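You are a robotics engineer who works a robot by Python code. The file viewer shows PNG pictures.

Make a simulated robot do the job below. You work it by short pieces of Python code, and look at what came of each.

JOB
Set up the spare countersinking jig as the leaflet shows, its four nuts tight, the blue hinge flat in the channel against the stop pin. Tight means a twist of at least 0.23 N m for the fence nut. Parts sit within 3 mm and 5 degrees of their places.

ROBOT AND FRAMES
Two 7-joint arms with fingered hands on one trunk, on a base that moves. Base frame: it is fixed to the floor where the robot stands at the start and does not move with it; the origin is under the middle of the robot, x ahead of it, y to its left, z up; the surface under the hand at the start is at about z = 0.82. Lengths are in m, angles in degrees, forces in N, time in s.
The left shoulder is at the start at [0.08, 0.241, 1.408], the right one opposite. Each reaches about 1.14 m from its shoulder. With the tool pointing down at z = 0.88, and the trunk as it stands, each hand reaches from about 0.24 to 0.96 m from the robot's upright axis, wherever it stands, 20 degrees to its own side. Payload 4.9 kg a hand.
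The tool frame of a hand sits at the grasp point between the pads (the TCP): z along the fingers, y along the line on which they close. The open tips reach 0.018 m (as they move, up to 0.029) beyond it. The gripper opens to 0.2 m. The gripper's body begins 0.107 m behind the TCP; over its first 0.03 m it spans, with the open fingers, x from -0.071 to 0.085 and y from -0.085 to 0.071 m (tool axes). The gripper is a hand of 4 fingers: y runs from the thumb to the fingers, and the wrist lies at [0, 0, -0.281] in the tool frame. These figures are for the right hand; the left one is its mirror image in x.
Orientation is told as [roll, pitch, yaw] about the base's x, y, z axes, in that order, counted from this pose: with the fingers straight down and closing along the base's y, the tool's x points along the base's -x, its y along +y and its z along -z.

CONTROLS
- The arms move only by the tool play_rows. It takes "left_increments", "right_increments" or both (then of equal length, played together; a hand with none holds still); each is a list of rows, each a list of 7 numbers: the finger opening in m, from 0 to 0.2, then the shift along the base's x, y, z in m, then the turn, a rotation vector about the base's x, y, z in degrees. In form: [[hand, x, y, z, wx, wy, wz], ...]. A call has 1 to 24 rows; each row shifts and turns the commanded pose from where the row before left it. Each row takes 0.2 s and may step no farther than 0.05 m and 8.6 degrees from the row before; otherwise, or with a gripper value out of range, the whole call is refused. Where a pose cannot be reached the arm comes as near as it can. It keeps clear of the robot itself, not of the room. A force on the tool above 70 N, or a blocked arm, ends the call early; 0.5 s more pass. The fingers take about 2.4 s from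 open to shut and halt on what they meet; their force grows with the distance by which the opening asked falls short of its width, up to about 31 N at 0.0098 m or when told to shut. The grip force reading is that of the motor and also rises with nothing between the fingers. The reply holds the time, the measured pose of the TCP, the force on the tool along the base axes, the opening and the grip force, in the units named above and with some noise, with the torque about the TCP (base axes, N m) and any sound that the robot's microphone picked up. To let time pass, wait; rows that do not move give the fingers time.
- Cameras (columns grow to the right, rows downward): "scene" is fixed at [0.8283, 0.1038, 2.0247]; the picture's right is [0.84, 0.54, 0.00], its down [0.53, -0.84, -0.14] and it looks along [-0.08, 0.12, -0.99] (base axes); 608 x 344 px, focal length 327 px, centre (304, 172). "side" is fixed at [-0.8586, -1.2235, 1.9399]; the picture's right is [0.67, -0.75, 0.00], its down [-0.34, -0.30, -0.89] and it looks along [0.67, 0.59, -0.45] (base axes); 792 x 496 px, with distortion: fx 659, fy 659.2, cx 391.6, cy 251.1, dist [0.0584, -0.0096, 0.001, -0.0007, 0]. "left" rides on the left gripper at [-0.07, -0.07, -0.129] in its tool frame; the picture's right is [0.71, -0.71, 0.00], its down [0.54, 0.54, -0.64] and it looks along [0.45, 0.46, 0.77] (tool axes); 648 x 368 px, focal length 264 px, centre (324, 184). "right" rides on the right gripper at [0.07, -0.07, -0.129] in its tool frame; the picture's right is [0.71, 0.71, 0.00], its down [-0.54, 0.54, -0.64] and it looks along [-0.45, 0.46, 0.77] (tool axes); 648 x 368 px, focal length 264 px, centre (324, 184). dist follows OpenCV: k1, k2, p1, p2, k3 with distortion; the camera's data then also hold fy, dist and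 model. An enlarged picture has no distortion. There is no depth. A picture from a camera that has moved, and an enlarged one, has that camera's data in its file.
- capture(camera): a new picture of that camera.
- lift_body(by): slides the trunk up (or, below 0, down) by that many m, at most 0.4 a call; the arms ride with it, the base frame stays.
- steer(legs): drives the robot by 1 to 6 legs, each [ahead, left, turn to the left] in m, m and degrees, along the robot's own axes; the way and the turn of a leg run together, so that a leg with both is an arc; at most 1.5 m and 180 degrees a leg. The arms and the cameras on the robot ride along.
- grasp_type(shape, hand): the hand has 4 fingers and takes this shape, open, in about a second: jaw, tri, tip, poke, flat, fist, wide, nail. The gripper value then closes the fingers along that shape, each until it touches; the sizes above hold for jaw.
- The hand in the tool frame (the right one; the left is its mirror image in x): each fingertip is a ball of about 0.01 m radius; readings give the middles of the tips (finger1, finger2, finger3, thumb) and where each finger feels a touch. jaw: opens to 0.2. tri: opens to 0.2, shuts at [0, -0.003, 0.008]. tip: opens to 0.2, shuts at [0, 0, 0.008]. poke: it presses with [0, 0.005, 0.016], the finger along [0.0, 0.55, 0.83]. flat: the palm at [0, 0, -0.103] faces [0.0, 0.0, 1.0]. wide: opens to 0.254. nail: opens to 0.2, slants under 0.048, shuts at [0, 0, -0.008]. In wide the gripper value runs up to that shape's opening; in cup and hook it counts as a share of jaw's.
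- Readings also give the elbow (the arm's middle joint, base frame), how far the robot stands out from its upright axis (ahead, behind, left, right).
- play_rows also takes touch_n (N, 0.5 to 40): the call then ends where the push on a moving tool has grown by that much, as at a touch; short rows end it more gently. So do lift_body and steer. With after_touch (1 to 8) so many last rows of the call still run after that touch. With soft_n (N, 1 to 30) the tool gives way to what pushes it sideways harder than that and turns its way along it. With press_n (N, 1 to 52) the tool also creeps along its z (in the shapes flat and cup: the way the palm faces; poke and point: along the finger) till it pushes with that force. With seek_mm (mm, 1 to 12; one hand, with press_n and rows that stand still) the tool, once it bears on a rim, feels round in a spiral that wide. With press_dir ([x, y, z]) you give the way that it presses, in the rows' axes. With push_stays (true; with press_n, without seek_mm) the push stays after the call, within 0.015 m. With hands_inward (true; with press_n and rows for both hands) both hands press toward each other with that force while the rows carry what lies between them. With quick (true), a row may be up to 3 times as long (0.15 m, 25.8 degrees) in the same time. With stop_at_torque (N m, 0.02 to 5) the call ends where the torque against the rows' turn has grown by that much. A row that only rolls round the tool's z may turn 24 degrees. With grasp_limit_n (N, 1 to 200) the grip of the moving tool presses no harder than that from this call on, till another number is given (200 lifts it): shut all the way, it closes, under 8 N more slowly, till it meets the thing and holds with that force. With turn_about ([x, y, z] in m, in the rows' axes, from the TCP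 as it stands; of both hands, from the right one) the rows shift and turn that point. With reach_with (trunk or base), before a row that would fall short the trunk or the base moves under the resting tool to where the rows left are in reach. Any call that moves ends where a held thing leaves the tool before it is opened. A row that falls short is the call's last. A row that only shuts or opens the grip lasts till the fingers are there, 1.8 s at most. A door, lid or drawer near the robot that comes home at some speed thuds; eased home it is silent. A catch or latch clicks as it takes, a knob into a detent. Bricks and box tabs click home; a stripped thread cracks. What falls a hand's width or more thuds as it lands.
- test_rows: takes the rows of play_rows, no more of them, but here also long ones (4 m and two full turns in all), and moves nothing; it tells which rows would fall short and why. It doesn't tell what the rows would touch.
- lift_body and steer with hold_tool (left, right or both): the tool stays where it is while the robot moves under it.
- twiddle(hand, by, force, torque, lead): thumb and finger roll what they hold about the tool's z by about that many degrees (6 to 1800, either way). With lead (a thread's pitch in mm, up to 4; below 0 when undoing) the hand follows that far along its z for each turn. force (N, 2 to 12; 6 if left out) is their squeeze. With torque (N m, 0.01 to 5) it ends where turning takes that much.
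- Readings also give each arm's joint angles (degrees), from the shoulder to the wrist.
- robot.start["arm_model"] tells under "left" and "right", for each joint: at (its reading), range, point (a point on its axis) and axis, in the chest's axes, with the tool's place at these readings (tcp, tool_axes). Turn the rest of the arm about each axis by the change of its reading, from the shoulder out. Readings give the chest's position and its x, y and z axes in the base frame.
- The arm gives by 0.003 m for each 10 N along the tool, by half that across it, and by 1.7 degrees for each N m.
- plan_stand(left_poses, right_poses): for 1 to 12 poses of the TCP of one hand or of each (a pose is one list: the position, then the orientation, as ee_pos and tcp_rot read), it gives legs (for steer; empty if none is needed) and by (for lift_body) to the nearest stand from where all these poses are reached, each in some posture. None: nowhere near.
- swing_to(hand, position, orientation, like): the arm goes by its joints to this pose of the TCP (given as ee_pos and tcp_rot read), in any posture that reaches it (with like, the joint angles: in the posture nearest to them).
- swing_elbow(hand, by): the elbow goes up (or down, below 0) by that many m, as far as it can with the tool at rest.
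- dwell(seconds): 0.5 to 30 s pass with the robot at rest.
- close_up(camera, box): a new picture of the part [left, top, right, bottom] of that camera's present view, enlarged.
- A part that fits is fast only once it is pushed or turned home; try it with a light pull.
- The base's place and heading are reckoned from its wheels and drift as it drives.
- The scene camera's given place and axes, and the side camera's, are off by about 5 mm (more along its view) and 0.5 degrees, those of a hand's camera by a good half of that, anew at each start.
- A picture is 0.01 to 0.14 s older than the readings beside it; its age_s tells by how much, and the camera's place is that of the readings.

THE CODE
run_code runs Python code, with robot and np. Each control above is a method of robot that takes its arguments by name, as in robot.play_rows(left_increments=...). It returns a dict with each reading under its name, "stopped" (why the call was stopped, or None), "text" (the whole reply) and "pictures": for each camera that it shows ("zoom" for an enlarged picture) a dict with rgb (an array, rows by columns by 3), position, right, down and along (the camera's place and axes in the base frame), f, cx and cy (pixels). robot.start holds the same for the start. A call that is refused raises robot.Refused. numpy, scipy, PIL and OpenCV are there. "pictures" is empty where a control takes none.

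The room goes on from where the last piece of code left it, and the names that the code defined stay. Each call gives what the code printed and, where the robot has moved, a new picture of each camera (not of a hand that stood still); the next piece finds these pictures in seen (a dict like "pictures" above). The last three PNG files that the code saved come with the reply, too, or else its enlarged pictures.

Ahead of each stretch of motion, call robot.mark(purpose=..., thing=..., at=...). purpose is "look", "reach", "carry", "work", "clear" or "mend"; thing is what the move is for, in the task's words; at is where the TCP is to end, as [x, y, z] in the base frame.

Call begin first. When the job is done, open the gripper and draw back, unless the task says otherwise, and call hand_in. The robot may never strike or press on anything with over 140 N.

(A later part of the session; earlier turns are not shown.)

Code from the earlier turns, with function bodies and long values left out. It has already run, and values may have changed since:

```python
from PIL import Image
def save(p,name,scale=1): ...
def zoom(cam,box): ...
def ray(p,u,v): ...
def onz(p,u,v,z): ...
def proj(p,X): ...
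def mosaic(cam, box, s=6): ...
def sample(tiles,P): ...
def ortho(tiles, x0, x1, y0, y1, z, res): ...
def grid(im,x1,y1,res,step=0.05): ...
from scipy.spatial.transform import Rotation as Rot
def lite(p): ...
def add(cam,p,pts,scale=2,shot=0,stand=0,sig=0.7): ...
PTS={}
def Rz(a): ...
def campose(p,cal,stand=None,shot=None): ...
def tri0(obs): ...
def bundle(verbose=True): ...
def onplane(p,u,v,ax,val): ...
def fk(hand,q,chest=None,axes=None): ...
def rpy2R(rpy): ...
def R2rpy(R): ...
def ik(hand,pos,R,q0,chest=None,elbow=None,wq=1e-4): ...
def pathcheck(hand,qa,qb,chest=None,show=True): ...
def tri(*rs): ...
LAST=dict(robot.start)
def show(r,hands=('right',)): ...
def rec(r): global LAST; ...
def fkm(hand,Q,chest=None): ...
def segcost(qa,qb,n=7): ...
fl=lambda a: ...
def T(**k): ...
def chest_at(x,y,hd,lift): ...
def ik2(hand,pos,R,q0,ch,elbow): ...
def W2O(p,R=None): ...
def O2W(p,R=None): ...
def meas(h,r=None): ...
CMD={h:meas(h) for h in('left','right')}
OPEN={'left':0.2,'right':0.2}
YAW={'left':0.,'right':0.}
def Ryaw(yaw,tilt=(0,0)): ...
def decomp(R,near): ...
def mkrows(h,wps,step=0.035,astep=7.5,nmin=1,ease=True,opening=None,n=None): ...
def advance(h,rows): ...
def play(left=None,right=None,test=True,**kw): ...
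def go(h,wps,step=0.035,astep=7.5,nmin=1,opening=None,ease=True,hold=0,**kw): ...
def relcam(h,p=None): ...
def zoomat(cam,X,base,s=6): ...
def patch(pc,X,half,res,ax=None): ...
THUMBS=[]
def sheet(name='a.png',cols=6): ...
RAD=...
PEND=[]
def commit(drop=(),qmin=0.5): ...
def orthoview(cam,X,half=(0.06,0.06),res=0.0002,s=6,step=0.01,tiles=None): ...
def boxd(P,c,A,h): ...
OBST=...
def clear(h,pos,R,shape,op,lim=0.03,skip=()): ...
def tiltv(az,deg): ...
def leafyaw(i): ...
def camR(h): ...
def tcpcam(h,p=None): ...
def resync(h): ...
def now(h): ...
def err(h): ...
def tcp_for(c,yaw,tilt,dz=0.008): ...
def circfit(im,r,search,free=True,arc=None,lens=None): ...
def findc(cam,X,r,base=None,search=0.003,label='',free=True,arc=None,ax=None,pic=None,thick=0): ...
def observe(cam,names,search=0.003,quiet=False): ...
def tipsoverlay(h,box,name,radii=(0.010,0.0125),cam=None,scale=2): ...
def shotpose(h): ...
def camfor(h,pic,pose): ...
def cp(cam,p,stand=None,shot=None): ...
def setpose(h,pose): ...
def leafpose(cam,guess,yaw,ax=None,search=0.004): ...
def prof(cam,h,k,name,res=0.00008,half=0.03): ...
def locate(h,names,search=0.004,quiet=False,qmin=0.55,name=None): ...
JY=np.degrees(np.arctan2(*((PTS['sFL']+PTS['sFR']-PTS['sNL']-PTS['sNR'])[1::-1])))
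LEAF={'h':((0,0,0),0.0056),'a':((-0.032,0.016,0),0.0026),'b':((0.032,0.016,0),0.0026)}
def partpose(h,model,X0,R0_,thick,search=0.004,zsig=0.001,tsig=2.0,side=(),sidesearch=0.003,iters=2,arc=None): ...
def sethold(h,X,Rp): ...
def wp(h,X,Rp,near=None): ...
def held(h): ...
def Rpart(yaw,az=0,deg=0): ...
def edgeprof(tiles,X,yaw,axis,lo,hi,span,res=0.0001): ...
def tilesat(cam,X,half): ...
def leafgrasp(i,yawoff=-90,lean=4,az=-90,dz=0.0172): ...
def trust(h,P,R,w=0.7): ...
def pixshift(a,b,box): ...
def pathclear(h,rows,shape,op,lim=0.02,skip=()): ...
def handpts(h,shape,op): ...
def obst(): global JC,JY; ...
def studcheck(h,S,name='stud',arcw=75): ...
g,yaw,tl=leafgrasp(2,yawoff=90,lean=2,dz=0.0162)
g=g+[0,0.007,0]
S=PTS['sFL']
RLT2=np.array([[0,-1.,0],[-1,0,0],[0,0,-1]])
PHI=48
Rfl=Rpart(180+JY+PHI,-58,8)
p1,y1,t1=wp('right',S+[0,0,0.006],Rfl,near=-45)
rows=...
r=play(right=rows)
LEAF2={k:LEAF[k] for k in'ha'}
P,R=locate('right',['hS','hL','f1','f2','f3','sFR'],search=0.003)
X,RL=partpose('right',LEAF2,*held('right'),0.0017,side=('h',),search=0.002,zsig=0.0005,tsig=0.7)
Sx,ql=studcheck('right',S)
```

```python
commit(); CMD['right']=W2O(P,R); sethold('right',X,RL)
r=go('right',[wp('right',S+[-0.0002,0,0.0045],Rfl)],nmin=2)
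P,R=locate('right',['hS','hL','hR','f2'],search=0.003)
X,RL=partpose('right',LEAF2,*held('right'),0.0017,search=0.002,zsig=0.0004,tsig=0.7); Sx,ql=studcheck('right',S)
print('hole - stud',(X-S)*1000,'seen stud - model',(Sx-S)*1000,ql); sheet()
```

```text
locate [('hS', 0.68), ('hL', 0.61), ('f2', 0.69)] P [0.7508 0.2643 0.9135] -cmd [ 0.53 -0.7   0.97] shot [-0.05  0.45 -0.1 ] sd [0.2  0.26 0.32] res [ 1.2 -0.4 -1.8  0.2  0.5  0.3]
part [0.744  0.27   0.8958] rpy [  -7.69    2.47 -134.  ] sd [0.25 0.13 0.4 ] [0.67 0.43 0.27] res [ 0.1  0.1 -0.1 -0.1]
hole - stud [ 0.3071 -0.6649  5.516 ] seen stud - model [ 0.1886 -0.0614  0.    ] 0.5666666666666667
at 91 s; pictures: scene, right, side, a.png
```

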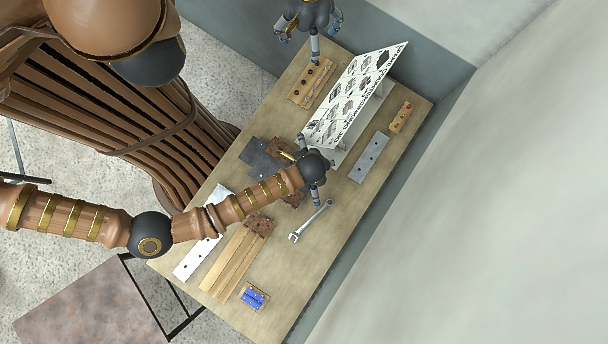

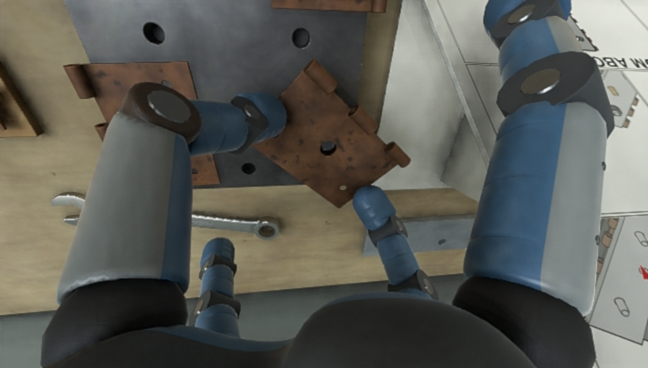

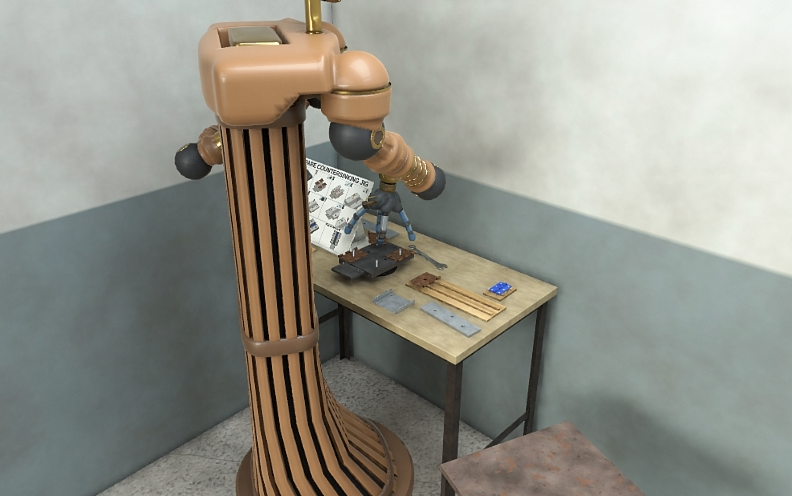

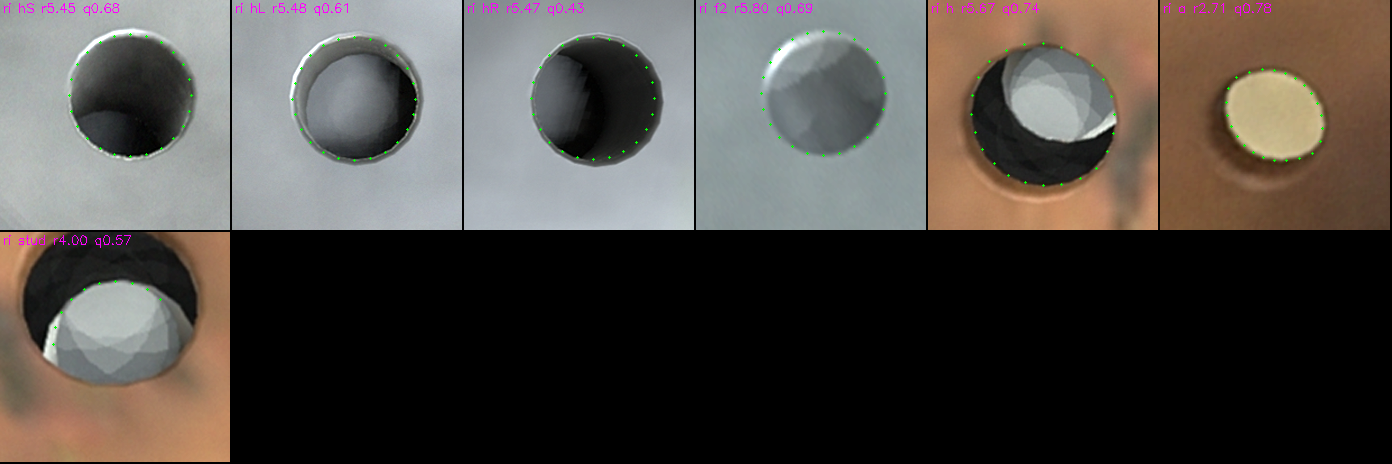

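```python
PEND.clear(); RAD.update({n:0.0058 for n in('hL','hR','hS')})
CMD['right']=W2O(P,R); sethold('right',X,RL)
rows=mkrows('right',[wp('right',Sx+[0,0,0.002],Rfl),wp('right',Sx+[0,0,-0.014],Rfl)],step=0.003,ease=False)
r=play(right=rows,touch_n=4); show(r)
if r['stopped'] is None:
    robot.mark(purpose='clear',thing='hinge leaf',at=fl(CMD['right'][0]))
    r=play(right=[[o,0,0,0,0,0,0] for o in(0.076,0.085,0.094)]); show(r)
    P,R=locate('right',['hS','hL','hR','f2'],search=0.003); commit(); sheet()
    Image.fromarray(orthoview('right',S-[0,0,0.023],(0.07,0.07),0.0002,s=3)).save('b.png')
```

```text
t 92.6 stopped: None
  right pos [0.7541, 0.2616, 0.8941] rot [1.1, 9.2, -44.4] F [-1.2, -0.2, -1.7] T [-0.01, 0.0, -0.01] open 0.0685 grip 7.8
   q [-42.0, 55.5, -73.9, 52.5, 62.3, -77.4, 11.6] elbow [0.5426, -0.1067, 1.2677] chest [0.2478, 0.0513, 1.5097]
   tips [[0.1147, 0.0002, 0.0058], [0.0004, 0.046, 0.0095], [-0.1209, -0.0004, 0.0052], [0.0, -0.0428, 0.0084]]
   > right_touch: [-, [0.0002, 0.045, 0.0198], -, [0.0, -0.0455, 0.0189]]
   > right joints allow a turn about the tool's z of: [170.0, -180.0]
t 94.2 stopped: None
  right pos [0.7539, 0.2616, 0.8937] rot [1.1, 9.3, -44.4] F [1.2, 0.6, 0.4] T [0.01, 0.02, 0.02] open 0.0932 grip 0.1
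   q [-42.0, 55.4, -73.9, 52.6, 62.2, -77.4, 11.6] elbow [0.5411, -0.1039, 1.2631] chest [0.2477, 0.0514, 1.5097]
   tips [[0.1463, -0.0002, -0.0132], [-0.0004, 0.0561, 0.0087], [-0.1442, -0.0002, -0.0121], [0.0009, -0.0574, 0.0082]]
   > left_mean force: [0.01, 0.07, 0.19]
   > right_mean force: [0.12, 0.23, -0.32]
   > right joints allow a turn about the tool's z of: [170.0, -180.0]
locate [('hS', 0.65), ('hL', 0.9), ('hR', 0.93), ('f2', 0.67)] P [0.7501 0.2639 0.8938] -cmd [-0.75 -1.07 -0.22] shot [ 0.58  0.28 -0.27] sd [0.17 0.19 0.22] res [ 0.7 -0.1 -0.3  0.5 -0.3 -0.2  0.1 -0.2]
at 94 s; pictures: scene, right, side, a.png, b.png
```

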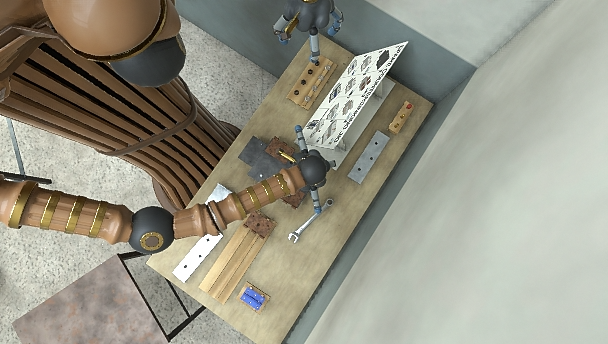

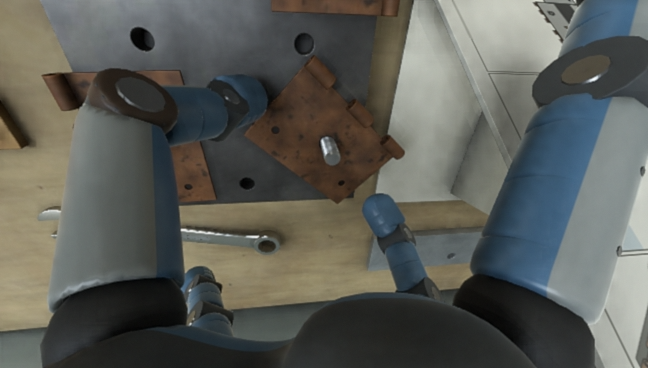

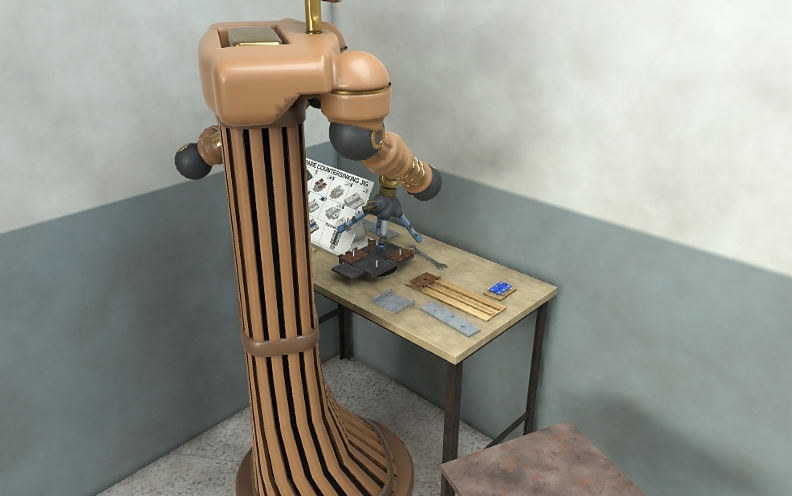

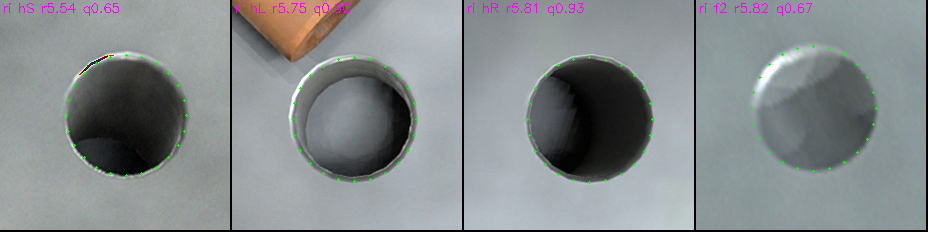

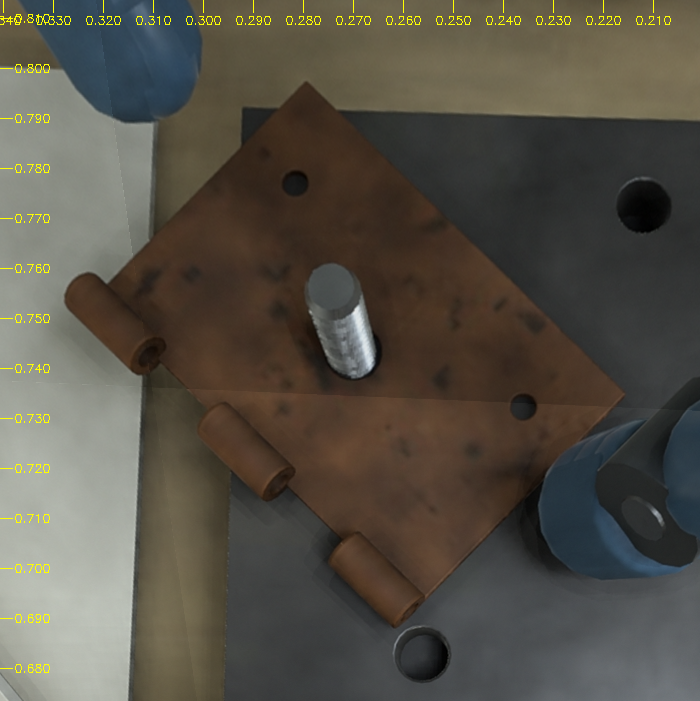

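```python
trust('right',P,R,1.0)
hy=-44; u=np.array([np.cos(np.radians(hy+90)),np.sin(np.radians(hy+90)),0])
def f2pos(ang,lx,ly,z=0.8905):
    p=S+Rz(np.radians(ang))@[lx,ly,0]-0.02*u; p[2]=z; return p
a0=f2pos(45.5,-0.037,0.008)
robot.mark(purpose='work',thing='hinge leaf (turn it straight on its stud)',at=fl(W2O(f2pos(JY,-0.037,0.011))))
rows=mkrows('right',[(P+[-0.003,-0.005,0.022],None,None,0.08),(a0+[0.012,0.006,0.024],hy,(2,1),0.03),(a0,hy,(0,0),0.02)],step=0.015)
print(pathclear('right',rows,'tip',None,0.01))
r=play(right=rows); show(r)
rows=mkrows('right',[(f2pos(22,-0.037,0.011),hy,(0,0)),(f2pos(JY,-0.037,0.011),hy,(0,0))],step=0.005)
r=play(right=rows,touch_n=5); show(r)
P,R=locate('right',['hS','hL','hR','f2'],search=0.003); commit(); sheet()
Image.fromarray(orthoview('right',S-[0.01,0,0.023],(0.07,0.07),0.0002,s=3)).save('b.png')
```

```text
{('sFL', 'tip'): (5.5, 3), ('sFL', 'finger'): (5.4, 7), ('jig', 'tip'): (4.7, 7)}
t 96.3 stopped: None
  right pos [0.7024, 0.2336, 0.8905] rot [0.1, 0.0, -44.7] F [0.2, 0.9, 0.6] T [0.02, -0.01, 0.01] open 0.0224 grip 0.2
   q [-35.6, 52.8, -82.2, 69.8, 52.4, -83.6, 25.7] elbow [0.5341, -0.144, 1.2438] chest [0.2474, 0.0512, 1.5096]
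   tips [[0.1416, 0.0001, -0.0092], [0.0, 0.0184, 0.0071], [-0.14, 0.0002, -0.0081], [-0.0001, -0.0197, 0.0077]]
   > right joints allow a turn about the tool's z of: [160.0, -200.0]
t 98.7 stopped: None
  right pos [0.6982, 0.267, 0.8922] rot [0.1, 0.0, -44.7] F [0.5, -0.5, 2.1] T [0.03, -0.02, -0.01] open 0.0217 grip 0.0
   q [-40.9, 53.6, -80.1, 65.3, 52.8, -82.7, 26.2] elbow [0.5327, -0.1137, 1.251] chest [0.2474, 0.0513, 1.5096]
   tips [[0.146, -0.0005, -0.0136], [0.0, 0.0184, 0.0071], [-0.1468, 0.0001, -0.0133], [-0.0001, -0.0197, 0.0077]]
   > right_touch: [-, [0.0043, 0.0166, 0.0187], -, -]
   > right joints allow a turn about the tool's z of: [160.0, -200.0]
locate [('hS', 0.6), ('hR', 0.56)] P [0.6936 0.2685 0.8917] -cmd [0.46 0.17 1.23] shot [-0.03  0.44 -0.48] sd [0.29 0.3  0.37] res [-0.3  0.2  0.4 -0.2]
at 99 s; pictures: scene, right, side, a.png, b.png
```

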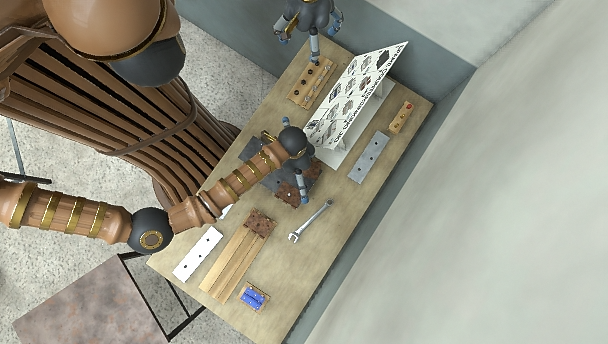

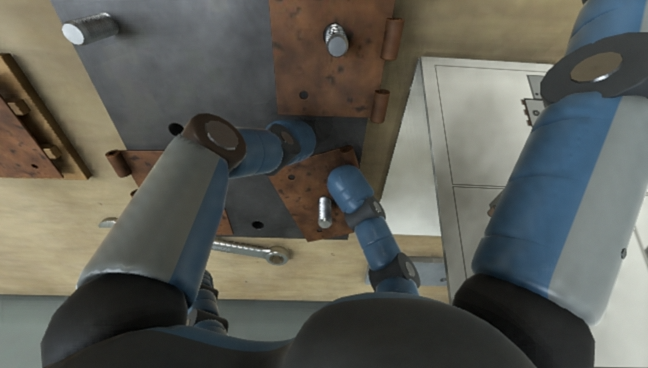

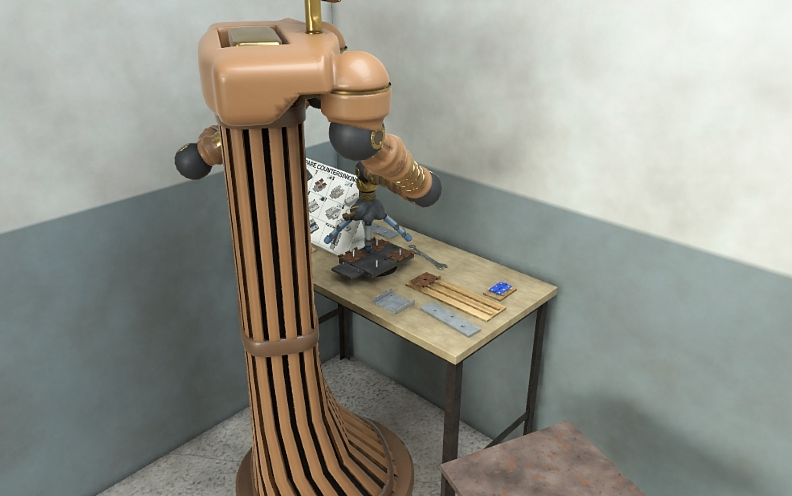

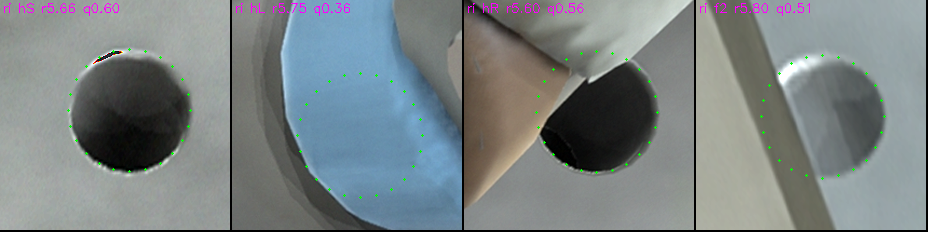

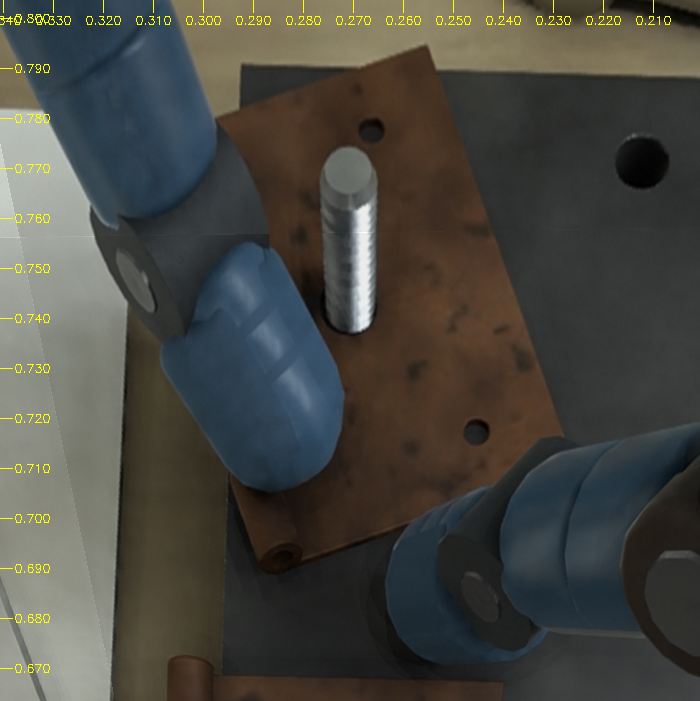

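```python
def leafangle(cam,S,ang,search=0.003):
    "angle of a leaf on its stud from its small holes; ang = yaw of the leaf's own frame"
    base=robot.capture(camera=cam)['pictures'][cam]; Q=Rz(np.radians(ang)); C=S-[0,0,0.023]; o=[]
    for k,d in(('a',(-0.032,0.016,0)),('b',(0.032,0.016,0))):
        f=findc(cam,C+Q@d,0.0027,base,search,k,thick=0.0017 if cam!='side' else 0); o.append(f)
    d=o[1]['X']-o[0]['X']; a=np.degrees(np.arctan2(d[1],d[0])); c=(o[0]['X']+o[1]['X'])/2-Rz(np.radians(a))@[0,0.016,0]
    return (a-ang+180)%360-180+ang,np.round((c-C)[:2]*1000,2),round(np.linalg.norm(d)*1000,1),[round(f['q'],2) for f in o]
a=leafangle('right',S,199.3); print(a); THUMBS.clear()
trust('right',P,R,0.5); p0=O2W(CMD['right'][0]); c=P+R@np.array([0.0043,0.0166,0.0187])
dA=(180+JY+1.5)-a[0]
def arcp(d): 
    q=p0+(S+Rz(np.radians(d))@(c-S)-c); q[2]=0.8895; return q
rows=mkrows('right',[(arcp(dA/2),hy,(0,0)),(arcp(dA),hy,(0,0))],step=0.004); print(pathclear('right',rows,'tip',None,0.012))
r=play(right=rows,touch_n=5); show(r)
P,R=locate('right',['hS','sNL','sNR','hR'],search=0.003); PEND.clear()
print(leafangle('right',S,180+JY+2,0.004)); sheet()
Image.fromarray(orthoview('right',S-[0.01,0,0.023],(0.07,0.07),0.0002,s=3)).save('b.png')
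```

```text
(np.float64(199.18391967104986), array([-1.37,  0.42]), np.float64(63.9), [0.89, 0.85])
{('jig', 'tip'): (3.7, 2), ('leaflet', 'palm'): (-2.6, 4), ('leaflet', 'finger'): (-3.7, 4)}
t 100.2 stopped: None
  right pos [0.7036, 0.2792, 0.8898] rot [0.1, 0.0, -44.8] F [0.5, -3.6, 3.2] T [0.03, -0.08, -0.04] open 0.0214 grip 0.1
   q [-43.5, 54.3, -78.9, 61.6, 53.4, -81.7, 25.2] elbow [0.5345, -0.0947, 1.256] chest [0.2481, 0.0517, 1.5094]
   tips [[0.146, -0.0005, -0.0136], [-0.0011, 0.0187, 0.007], [-0.1468, 0.0001, -0.0133], [-0.0001, -0.0197, 0.0077]]
   > right_touch: [-, [0.0049, 0.0214, 0.0163], -, -]
   > right joints allow a turn about the tool's z of: [160.0, -200.0]
locate [('sNL', 1.0), ('sNR', 1.0), ('hR', 0.76)] P [0.7001 0.2807 0.8902] -cmd [ 0.19 -0.86  0.69] shot [ 0.1   0.41 -0.41] sd [0.17 0.19 0.23] res [-0.1  0.1 -0.3  0.2  0.5 -0.4]
(np.float64(178.6679359742163), array([-0.2 ,  0.37]), np.float64(63.0), [0.68, 0.61])
at 100 s; pictures: scene, right, side, a.png, b.png
```

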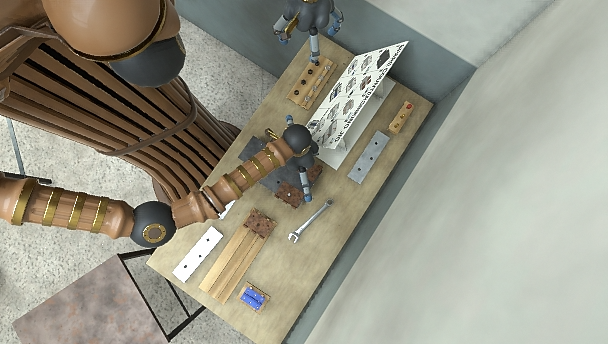

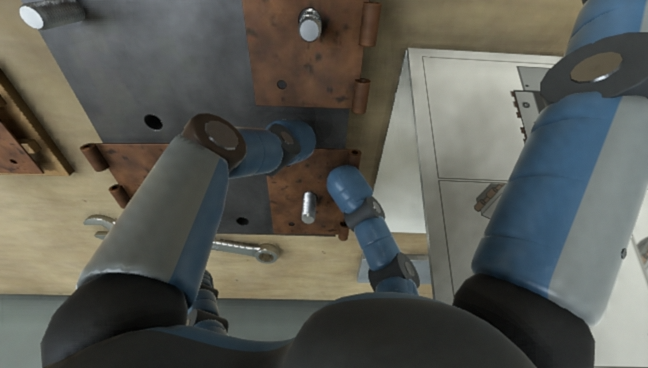

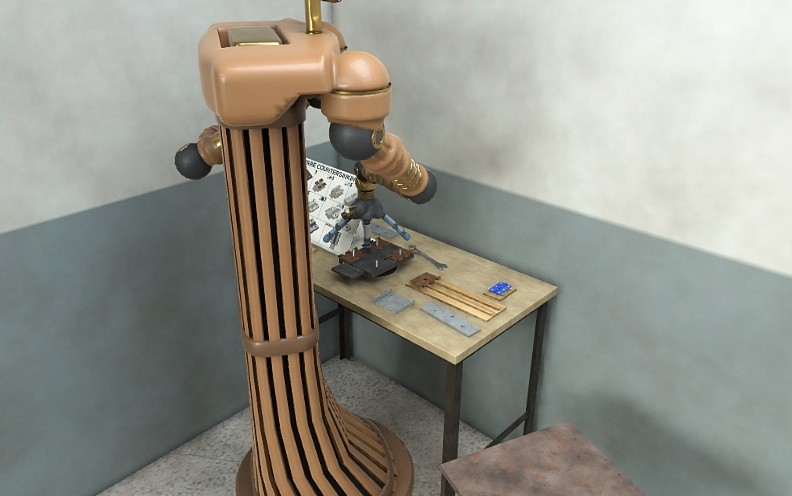

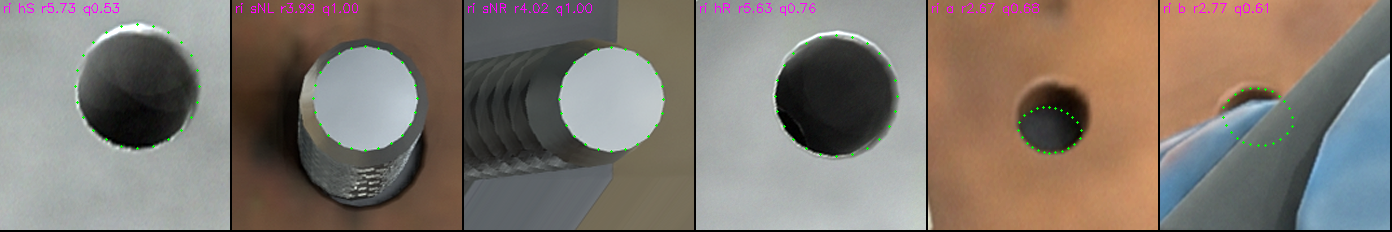

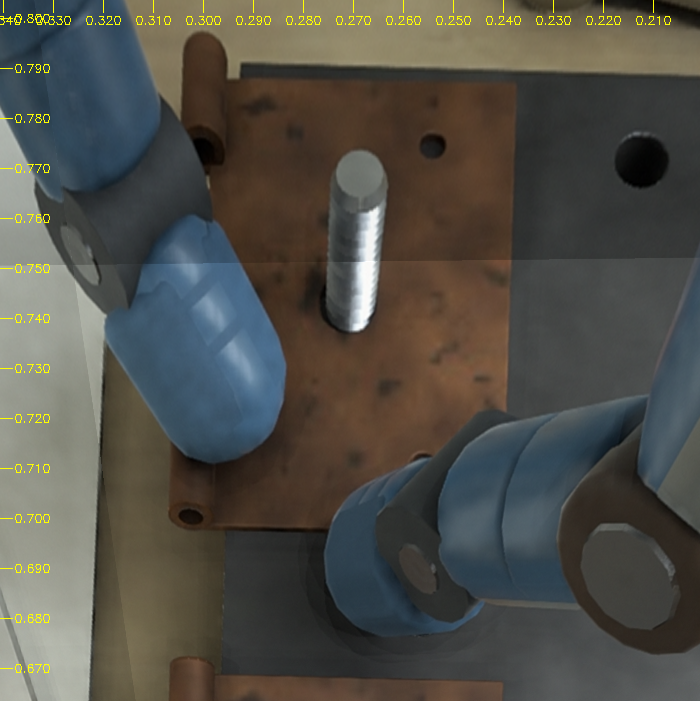

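```python
def safe(h,rows,shape,op,lim=0.015,minmm=3,skip=()):
    w=pathclear(h,rows,shape,op,lim,skip); print('clearance',w)
    if any(v[0]<minmm for v in w.values()): raise RuntimeError('too close')
    return rows
trust('right',P,R,0.5); p0=O2W(CMD['right'][0])
L1=PTS['l1h']; y1=leafyaw(1)
# finger2 (+y side) ends up behind the leaf's straight edge
gs=np.array([L1[0],L1[1]+0.032+0.012-0.040,L1[2]+0.0165])
robot.mark(purpose='clear',thing='hinge leaf',at=fl(W2O(p0+[-0.01,-0.03,0.03])))
rowsA=mkrows('right',[(p0+[-0.002,-0.006,0.005],hy,(0,0)),(p0+[-0.010,-0.03,0.03],hy,(0,0))],step=0.012)
print(pathclear('right',rowsA,'tip',None,0.012))
r=play(right=rowsA); show(r)
print(leafangle('right',S,180+JY,0.004)); 
robot.mark(purpose='reach',thing='hinge leaf',at=fl(W2O(gs)))
rows=mkrows('right',[((0.695,0.12,0.945),-20,(0,0),0.05),(gs+[0,0.005,0.05],y1,(0,0),0.06),(gs+[0,0,0.018],y1,(0,0),0.06)])
r=play(right=safe('right',rows,'tip',None)); show(r)
P,R=locate('right',['l1h','l1a','l1b','hR','sNR','sFR']); commit(); sheet()
```

```text
{('leaflet', 'palm'): (0.6, 0), ('leaflet', 'finger'): (0.9, 0), ('jig', 'tip'): (7.4, 0)}
t 101.6 stopped: None
  right pos [0.6928, 0.2497, 0.9191] rot [0.2, -0.1, -44.3] F [0.0, -0.5, 0.1] T [0.05, 0.0, 0.04] open 0.0211 grip 0.1
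   q [-36.7, 54.2, -81.3, 72.2, 53.2, -86.1, 27.8] elbow [0.5392, -0.1363, 1.2538] chest [0.2482, 0.0519, 1.5092]
   tips [[0.146, -0.0005, -0.0136], [0.0004, 0.0204, 0.008], [-0.1468, 0.0001, -0.0133], [-0.0001, -0.0197, 0.0077]]
   > right joints allow a turn about the tool's z of: [160.0, -200.0]
(np.float64(176.67637970549495), array([-1.06,  0.03]), np.float64(64.2), [0.88, 0.79])
clearance {}
t 104.5 stopped: None
  right pos [0.7002, 0.007, 0.8715] rot [0.0, 0.1, -1.0] F [-0.3, -0.4, 0.5] T [0.01, -0.02, 0.0] open 0.0601 grip 0.1
   q [-2.6, 55.0, -102.0, 90.7, 54.3, -80.5, -22.7] elbow [0.5074, -0.3473, 1.2451] chest [0.2474, 0.0501, 1.5089]
   tips [[0.146, -0.0005, -0.0136], [-0.0002, 0.0389, 0.0082], [-0.1468, 0.0001, -0.0133], [-0.0008, -0.0399, 0.0081]]
   > right joints allow a turn about the tool's z of: [230.0, -160.0]
locate [('l1h', 0.69), ('l1a', 0.61), ('l1b', 0.97)] P [0.6994 0.0098 0.8716] -cmd [-1.    0.47 -0.15] shot [-0.24  0.48 -1.02] sd [0.35 0.35 0.6 ] res [ 0.3  1.5 -1.9 -4.5  1.4  0.6]
at 105 s; pictures: scene, right, side, a.png
```

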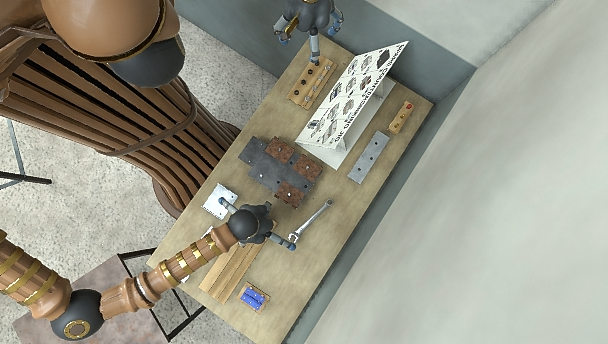

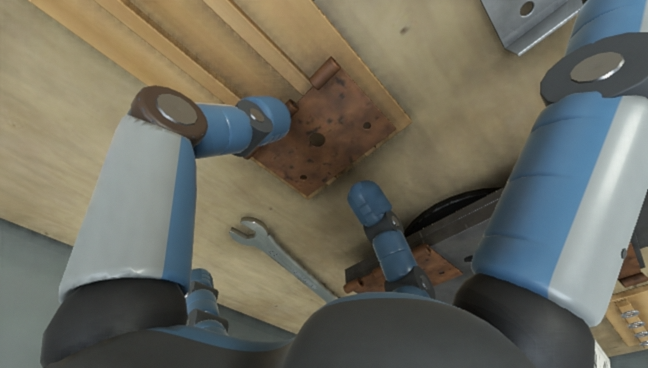

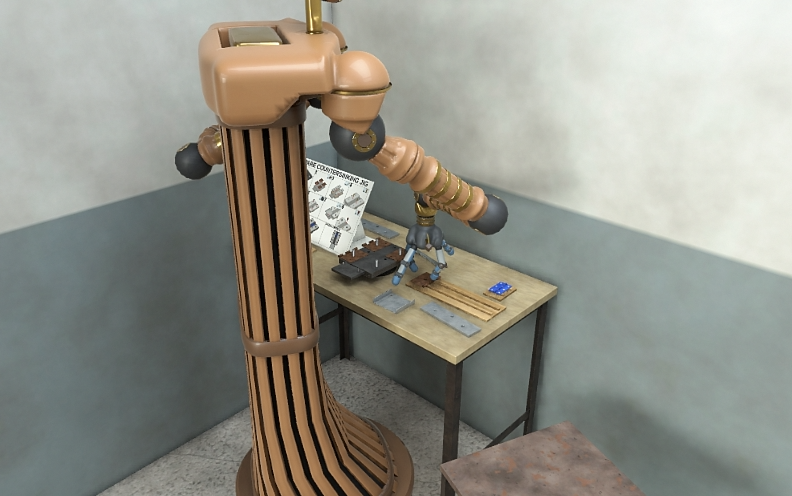

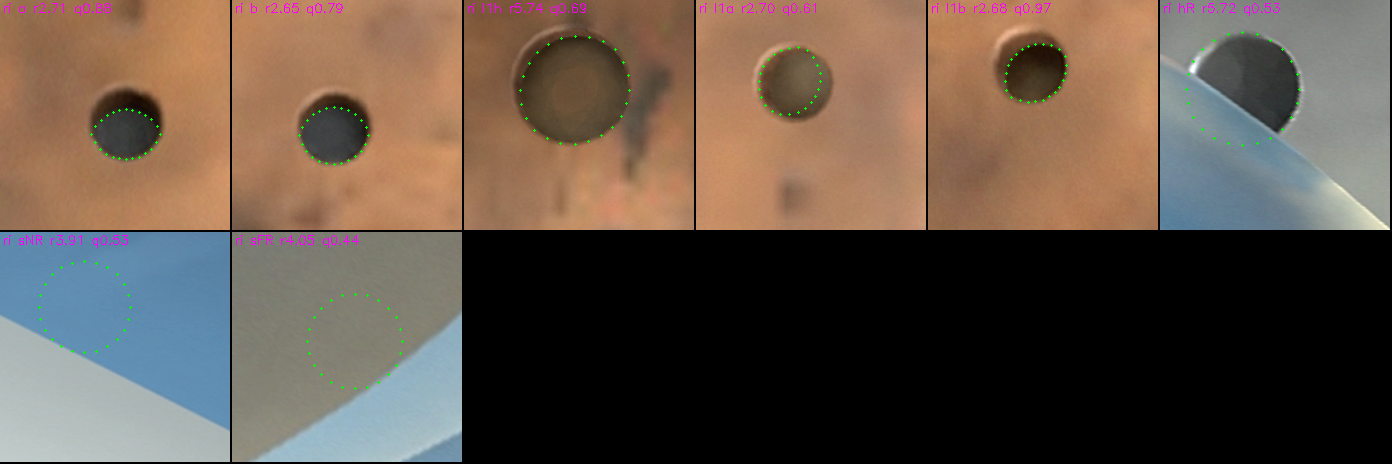

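```python
import inspect
from PIL import Image
for c,fn in(('right','a.png'),('scene','b.png'),('side','c.png')):
    p=robot.capture(camera=c)['pictures'][c]
    im=Image.fromarray(p['rgb']); im=im.resize((im.width*2,im.height*2),Image.LANCZOS); im.save(fn)
show(LAST)
```

```text
t 104.5 stopped: None
  right pos [0.7002, 0.007, 0.8715] rot [0.0, 0.1, -1.0] F [-0.3, -0.4, 0.5] T [0.01, -0.02, 0.0] open 0.0601 grip 0.1
   q [-2.6, 55.0, -102.0, 90.7, 54.3, -80.5, -22.7] elbow [0.5074, -0.3473, 1.2451] chest [0.2474, 0.0501, 1.5089]
   tips [[0.146, -0.0005, -0.0136], [-0.0002, 0.0389, 0.0082], [-0.1468, 0.0001, -0.0133], [-0.0008, -0.0399, 0.0081]]
   > right joints allow a turn about the tool's z of: [230.0, -160.0]
at 105 s; pictures: a.png, b.png, c.png
```

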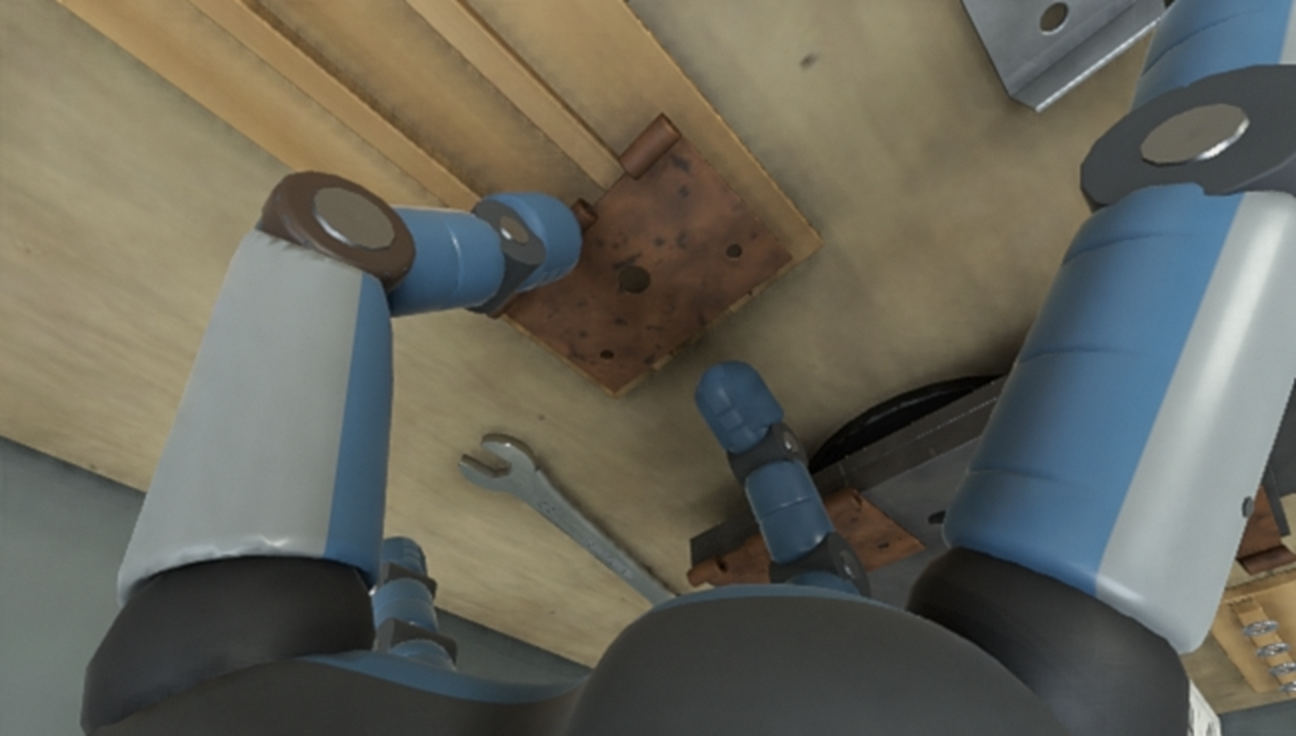

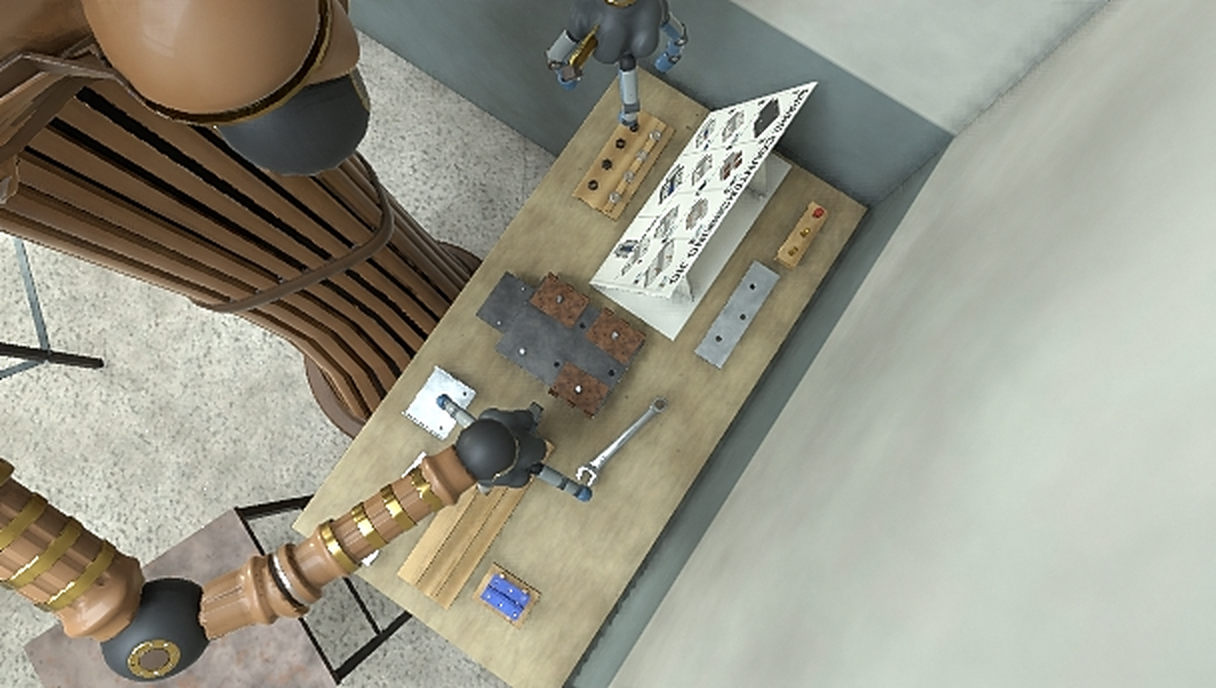

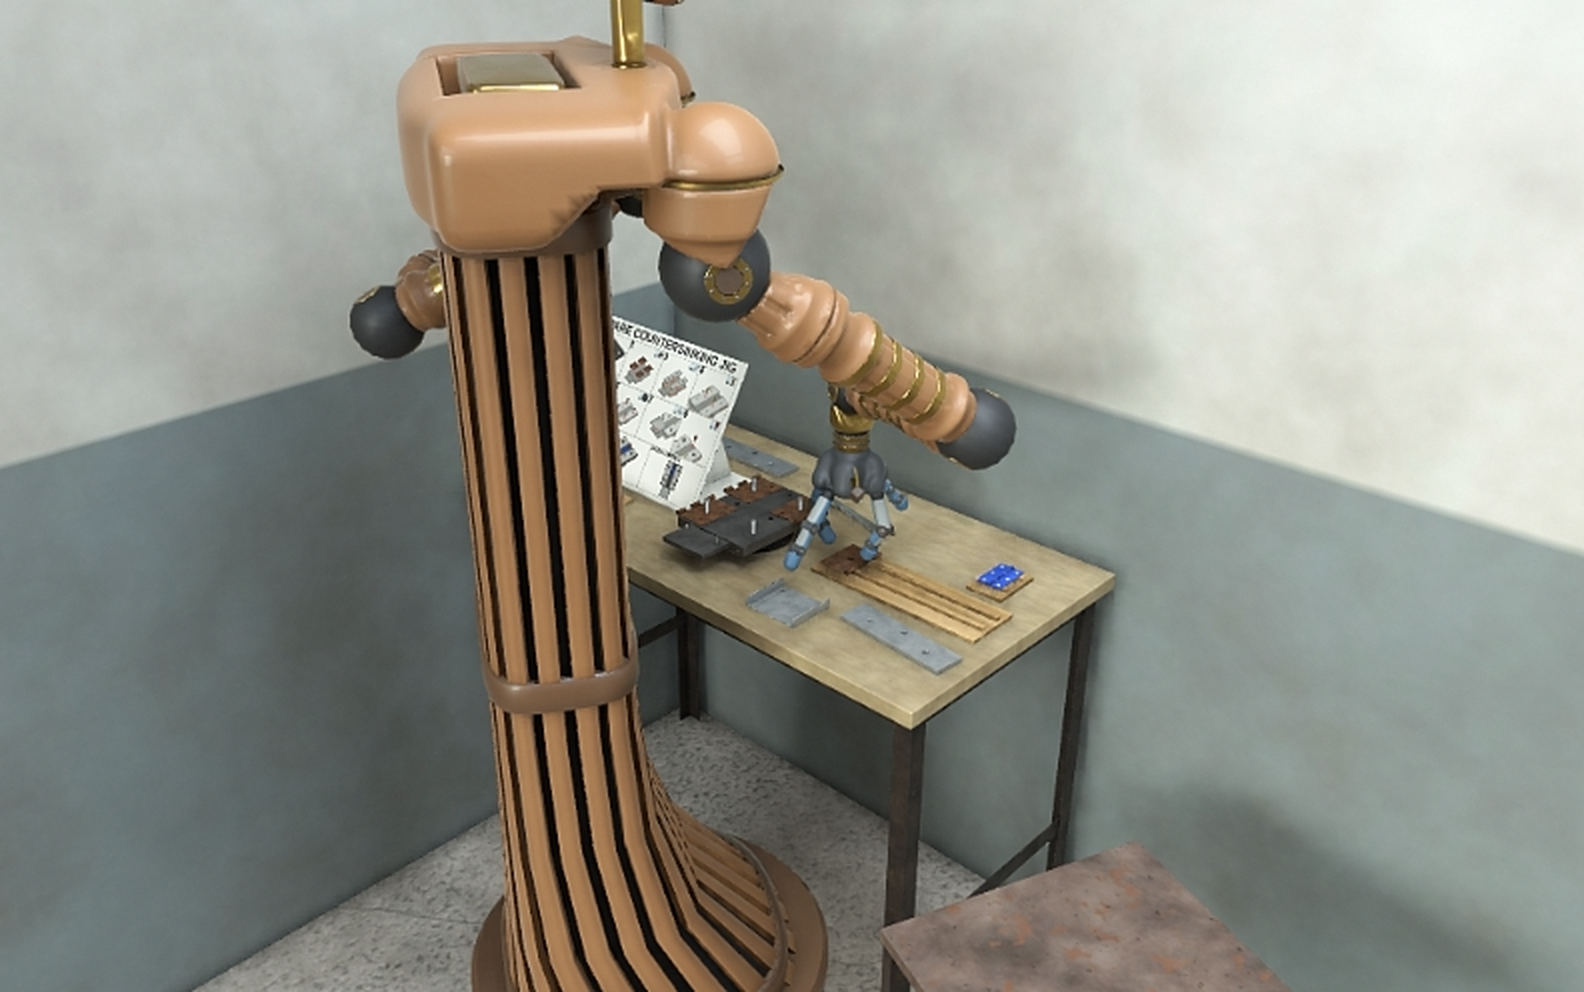

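```python
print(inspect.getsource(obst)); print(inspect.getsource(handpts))
THUMBS.clear()
P,R=locate('right',['l1h','l1a','l1b','tL','rNL','k3','hR'])
sheet('a.png')
print(O2W(*CMD['right'])[0],YAW,OPEN,list(OBST))
```

```text
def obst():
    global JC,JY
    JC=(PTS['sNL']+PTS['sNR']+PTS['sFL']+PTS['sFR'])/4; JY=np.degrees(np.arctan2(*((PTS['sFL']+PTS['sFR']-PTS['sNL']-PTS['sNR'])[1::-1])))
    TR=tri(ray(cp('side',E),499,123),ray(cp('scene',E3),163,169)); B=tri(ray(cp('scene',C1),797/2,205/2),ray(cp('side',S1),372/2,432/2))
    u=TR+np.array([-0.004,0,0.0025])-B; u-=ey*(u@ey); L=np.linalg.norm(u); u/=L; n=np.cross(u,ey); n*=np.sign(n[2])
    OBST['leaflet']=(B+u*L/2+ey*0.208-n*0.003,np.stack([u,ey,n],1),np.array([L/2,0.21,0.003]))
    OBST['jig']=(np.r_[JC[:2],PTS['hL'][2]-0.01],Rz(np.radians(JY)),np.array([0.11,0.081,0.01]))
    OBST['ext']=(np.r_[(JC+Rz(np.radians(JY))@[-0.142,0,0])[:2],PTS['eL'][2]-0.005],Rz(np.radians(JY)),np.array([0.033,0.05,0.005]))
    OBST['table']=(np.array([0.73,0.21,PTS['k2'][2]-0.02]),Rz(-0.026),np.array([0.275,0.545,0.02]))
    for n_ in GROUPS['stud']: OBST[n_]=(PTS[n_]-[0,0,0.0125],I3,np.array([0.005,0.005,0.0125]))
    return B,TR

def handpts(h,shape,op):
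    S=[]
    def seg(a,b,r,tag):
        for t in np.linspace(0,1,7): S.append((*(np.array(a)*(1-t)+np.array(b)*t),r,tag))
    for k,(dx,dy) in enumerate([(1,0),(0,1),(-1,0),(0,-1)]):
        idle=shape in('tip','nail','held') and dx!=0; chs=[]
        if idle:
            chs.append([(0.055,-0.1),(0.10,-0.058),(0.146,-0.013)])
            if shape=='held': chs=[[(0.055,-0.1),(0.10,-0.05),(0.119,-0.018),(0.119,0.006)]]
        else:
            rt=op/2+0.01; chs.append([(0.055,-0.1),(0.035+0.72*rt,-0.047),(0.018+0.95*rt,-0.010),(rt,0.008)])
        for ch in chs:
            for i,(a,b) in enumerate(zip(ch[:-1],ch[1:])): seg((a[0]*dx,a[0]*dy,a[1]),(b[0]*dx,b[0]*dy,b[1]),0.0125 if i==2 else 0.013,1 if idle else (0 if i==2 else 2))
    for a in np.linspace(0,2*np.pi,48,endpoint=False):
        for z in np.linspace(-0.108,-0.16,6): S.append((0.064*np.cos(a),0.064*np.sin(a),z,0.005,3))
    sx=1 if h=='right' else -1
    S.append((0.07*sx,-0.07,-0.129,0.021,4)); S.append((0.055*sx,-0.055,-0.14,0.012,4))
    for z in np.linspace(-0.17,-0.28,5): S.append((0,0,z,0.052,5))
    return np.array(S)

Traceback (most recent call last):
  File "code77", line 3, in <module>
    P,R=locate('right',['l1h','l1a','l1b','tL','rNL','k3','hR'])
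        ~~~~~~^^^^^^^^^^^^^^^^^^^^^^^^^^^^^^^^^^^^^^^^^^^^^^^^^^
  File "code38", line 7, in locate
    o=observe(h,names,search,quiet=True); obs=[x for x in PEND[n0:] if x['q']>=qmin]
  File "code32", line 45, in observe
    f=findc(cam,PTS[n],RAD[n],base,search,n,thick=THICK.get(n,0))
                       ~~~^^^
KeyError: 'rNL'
at 105 s; pictures: 620_zoom.png, 621_zoom.png, 622_zoom.png
```

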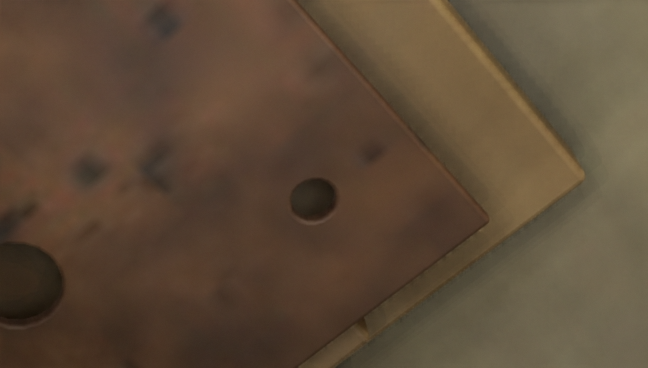

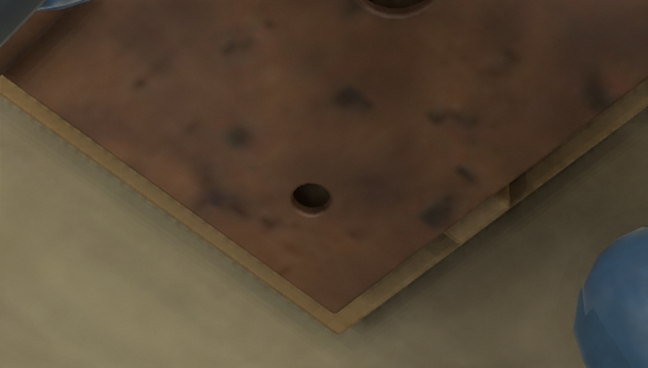

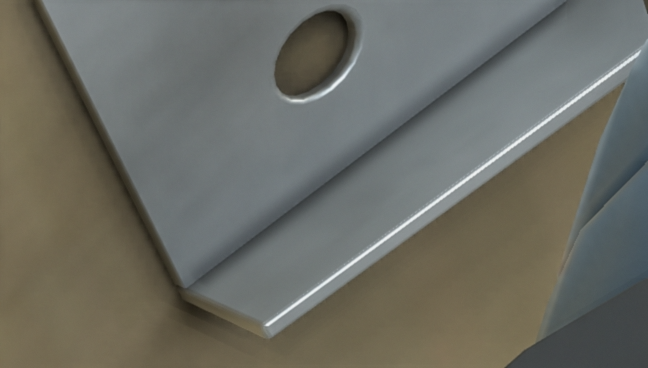

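```python
THUMBS.clear(); PEND.clear()
P,R=locate('right',['l1h','l1a','l1b','tL'])
sheet('a.png'); PEND.clear()
print(O2W(*CMD['right'])[0],YAW,OPEN,list(OBST))
im=orthoview('right',np.array([0.70,-0.02,0.8353]),half=(0.06,0.10),res=0.0002,s=3)
(im if hasattr(im,'save') else Image.fromarray(np.asarray(im).astype(np.uint8))).save('b.png')
```

```text
locate [('l1h', 0.68), ('l1a', 0.58), ('l1b', 0.99), ('tL', 0.81)] P [0.6994 0.0097 0.8717] -cmd [-1.06  0.43  0.  ] shot [-0.3   0.45 -0.85] sd [0.24 0.21 0.2 ] res [ 0.3  1.4 -2.4 -4.9  1.4  0.4  0.2  0.2]
[0.7004 0.0093 0.8717] {'left': np.float64(-45.591758683941755), 'right': np.float64(-0.7199690062703863)} {'left': 0.12, 'right': 0.06} ['leaflet', 'lbase', 'farwall', 'leftwall', 'table', 'jig', 'ext', 'sNL', 'sNR', 'sFL', 'sFR']
at 105 s; pictures: a.png, b.png
```

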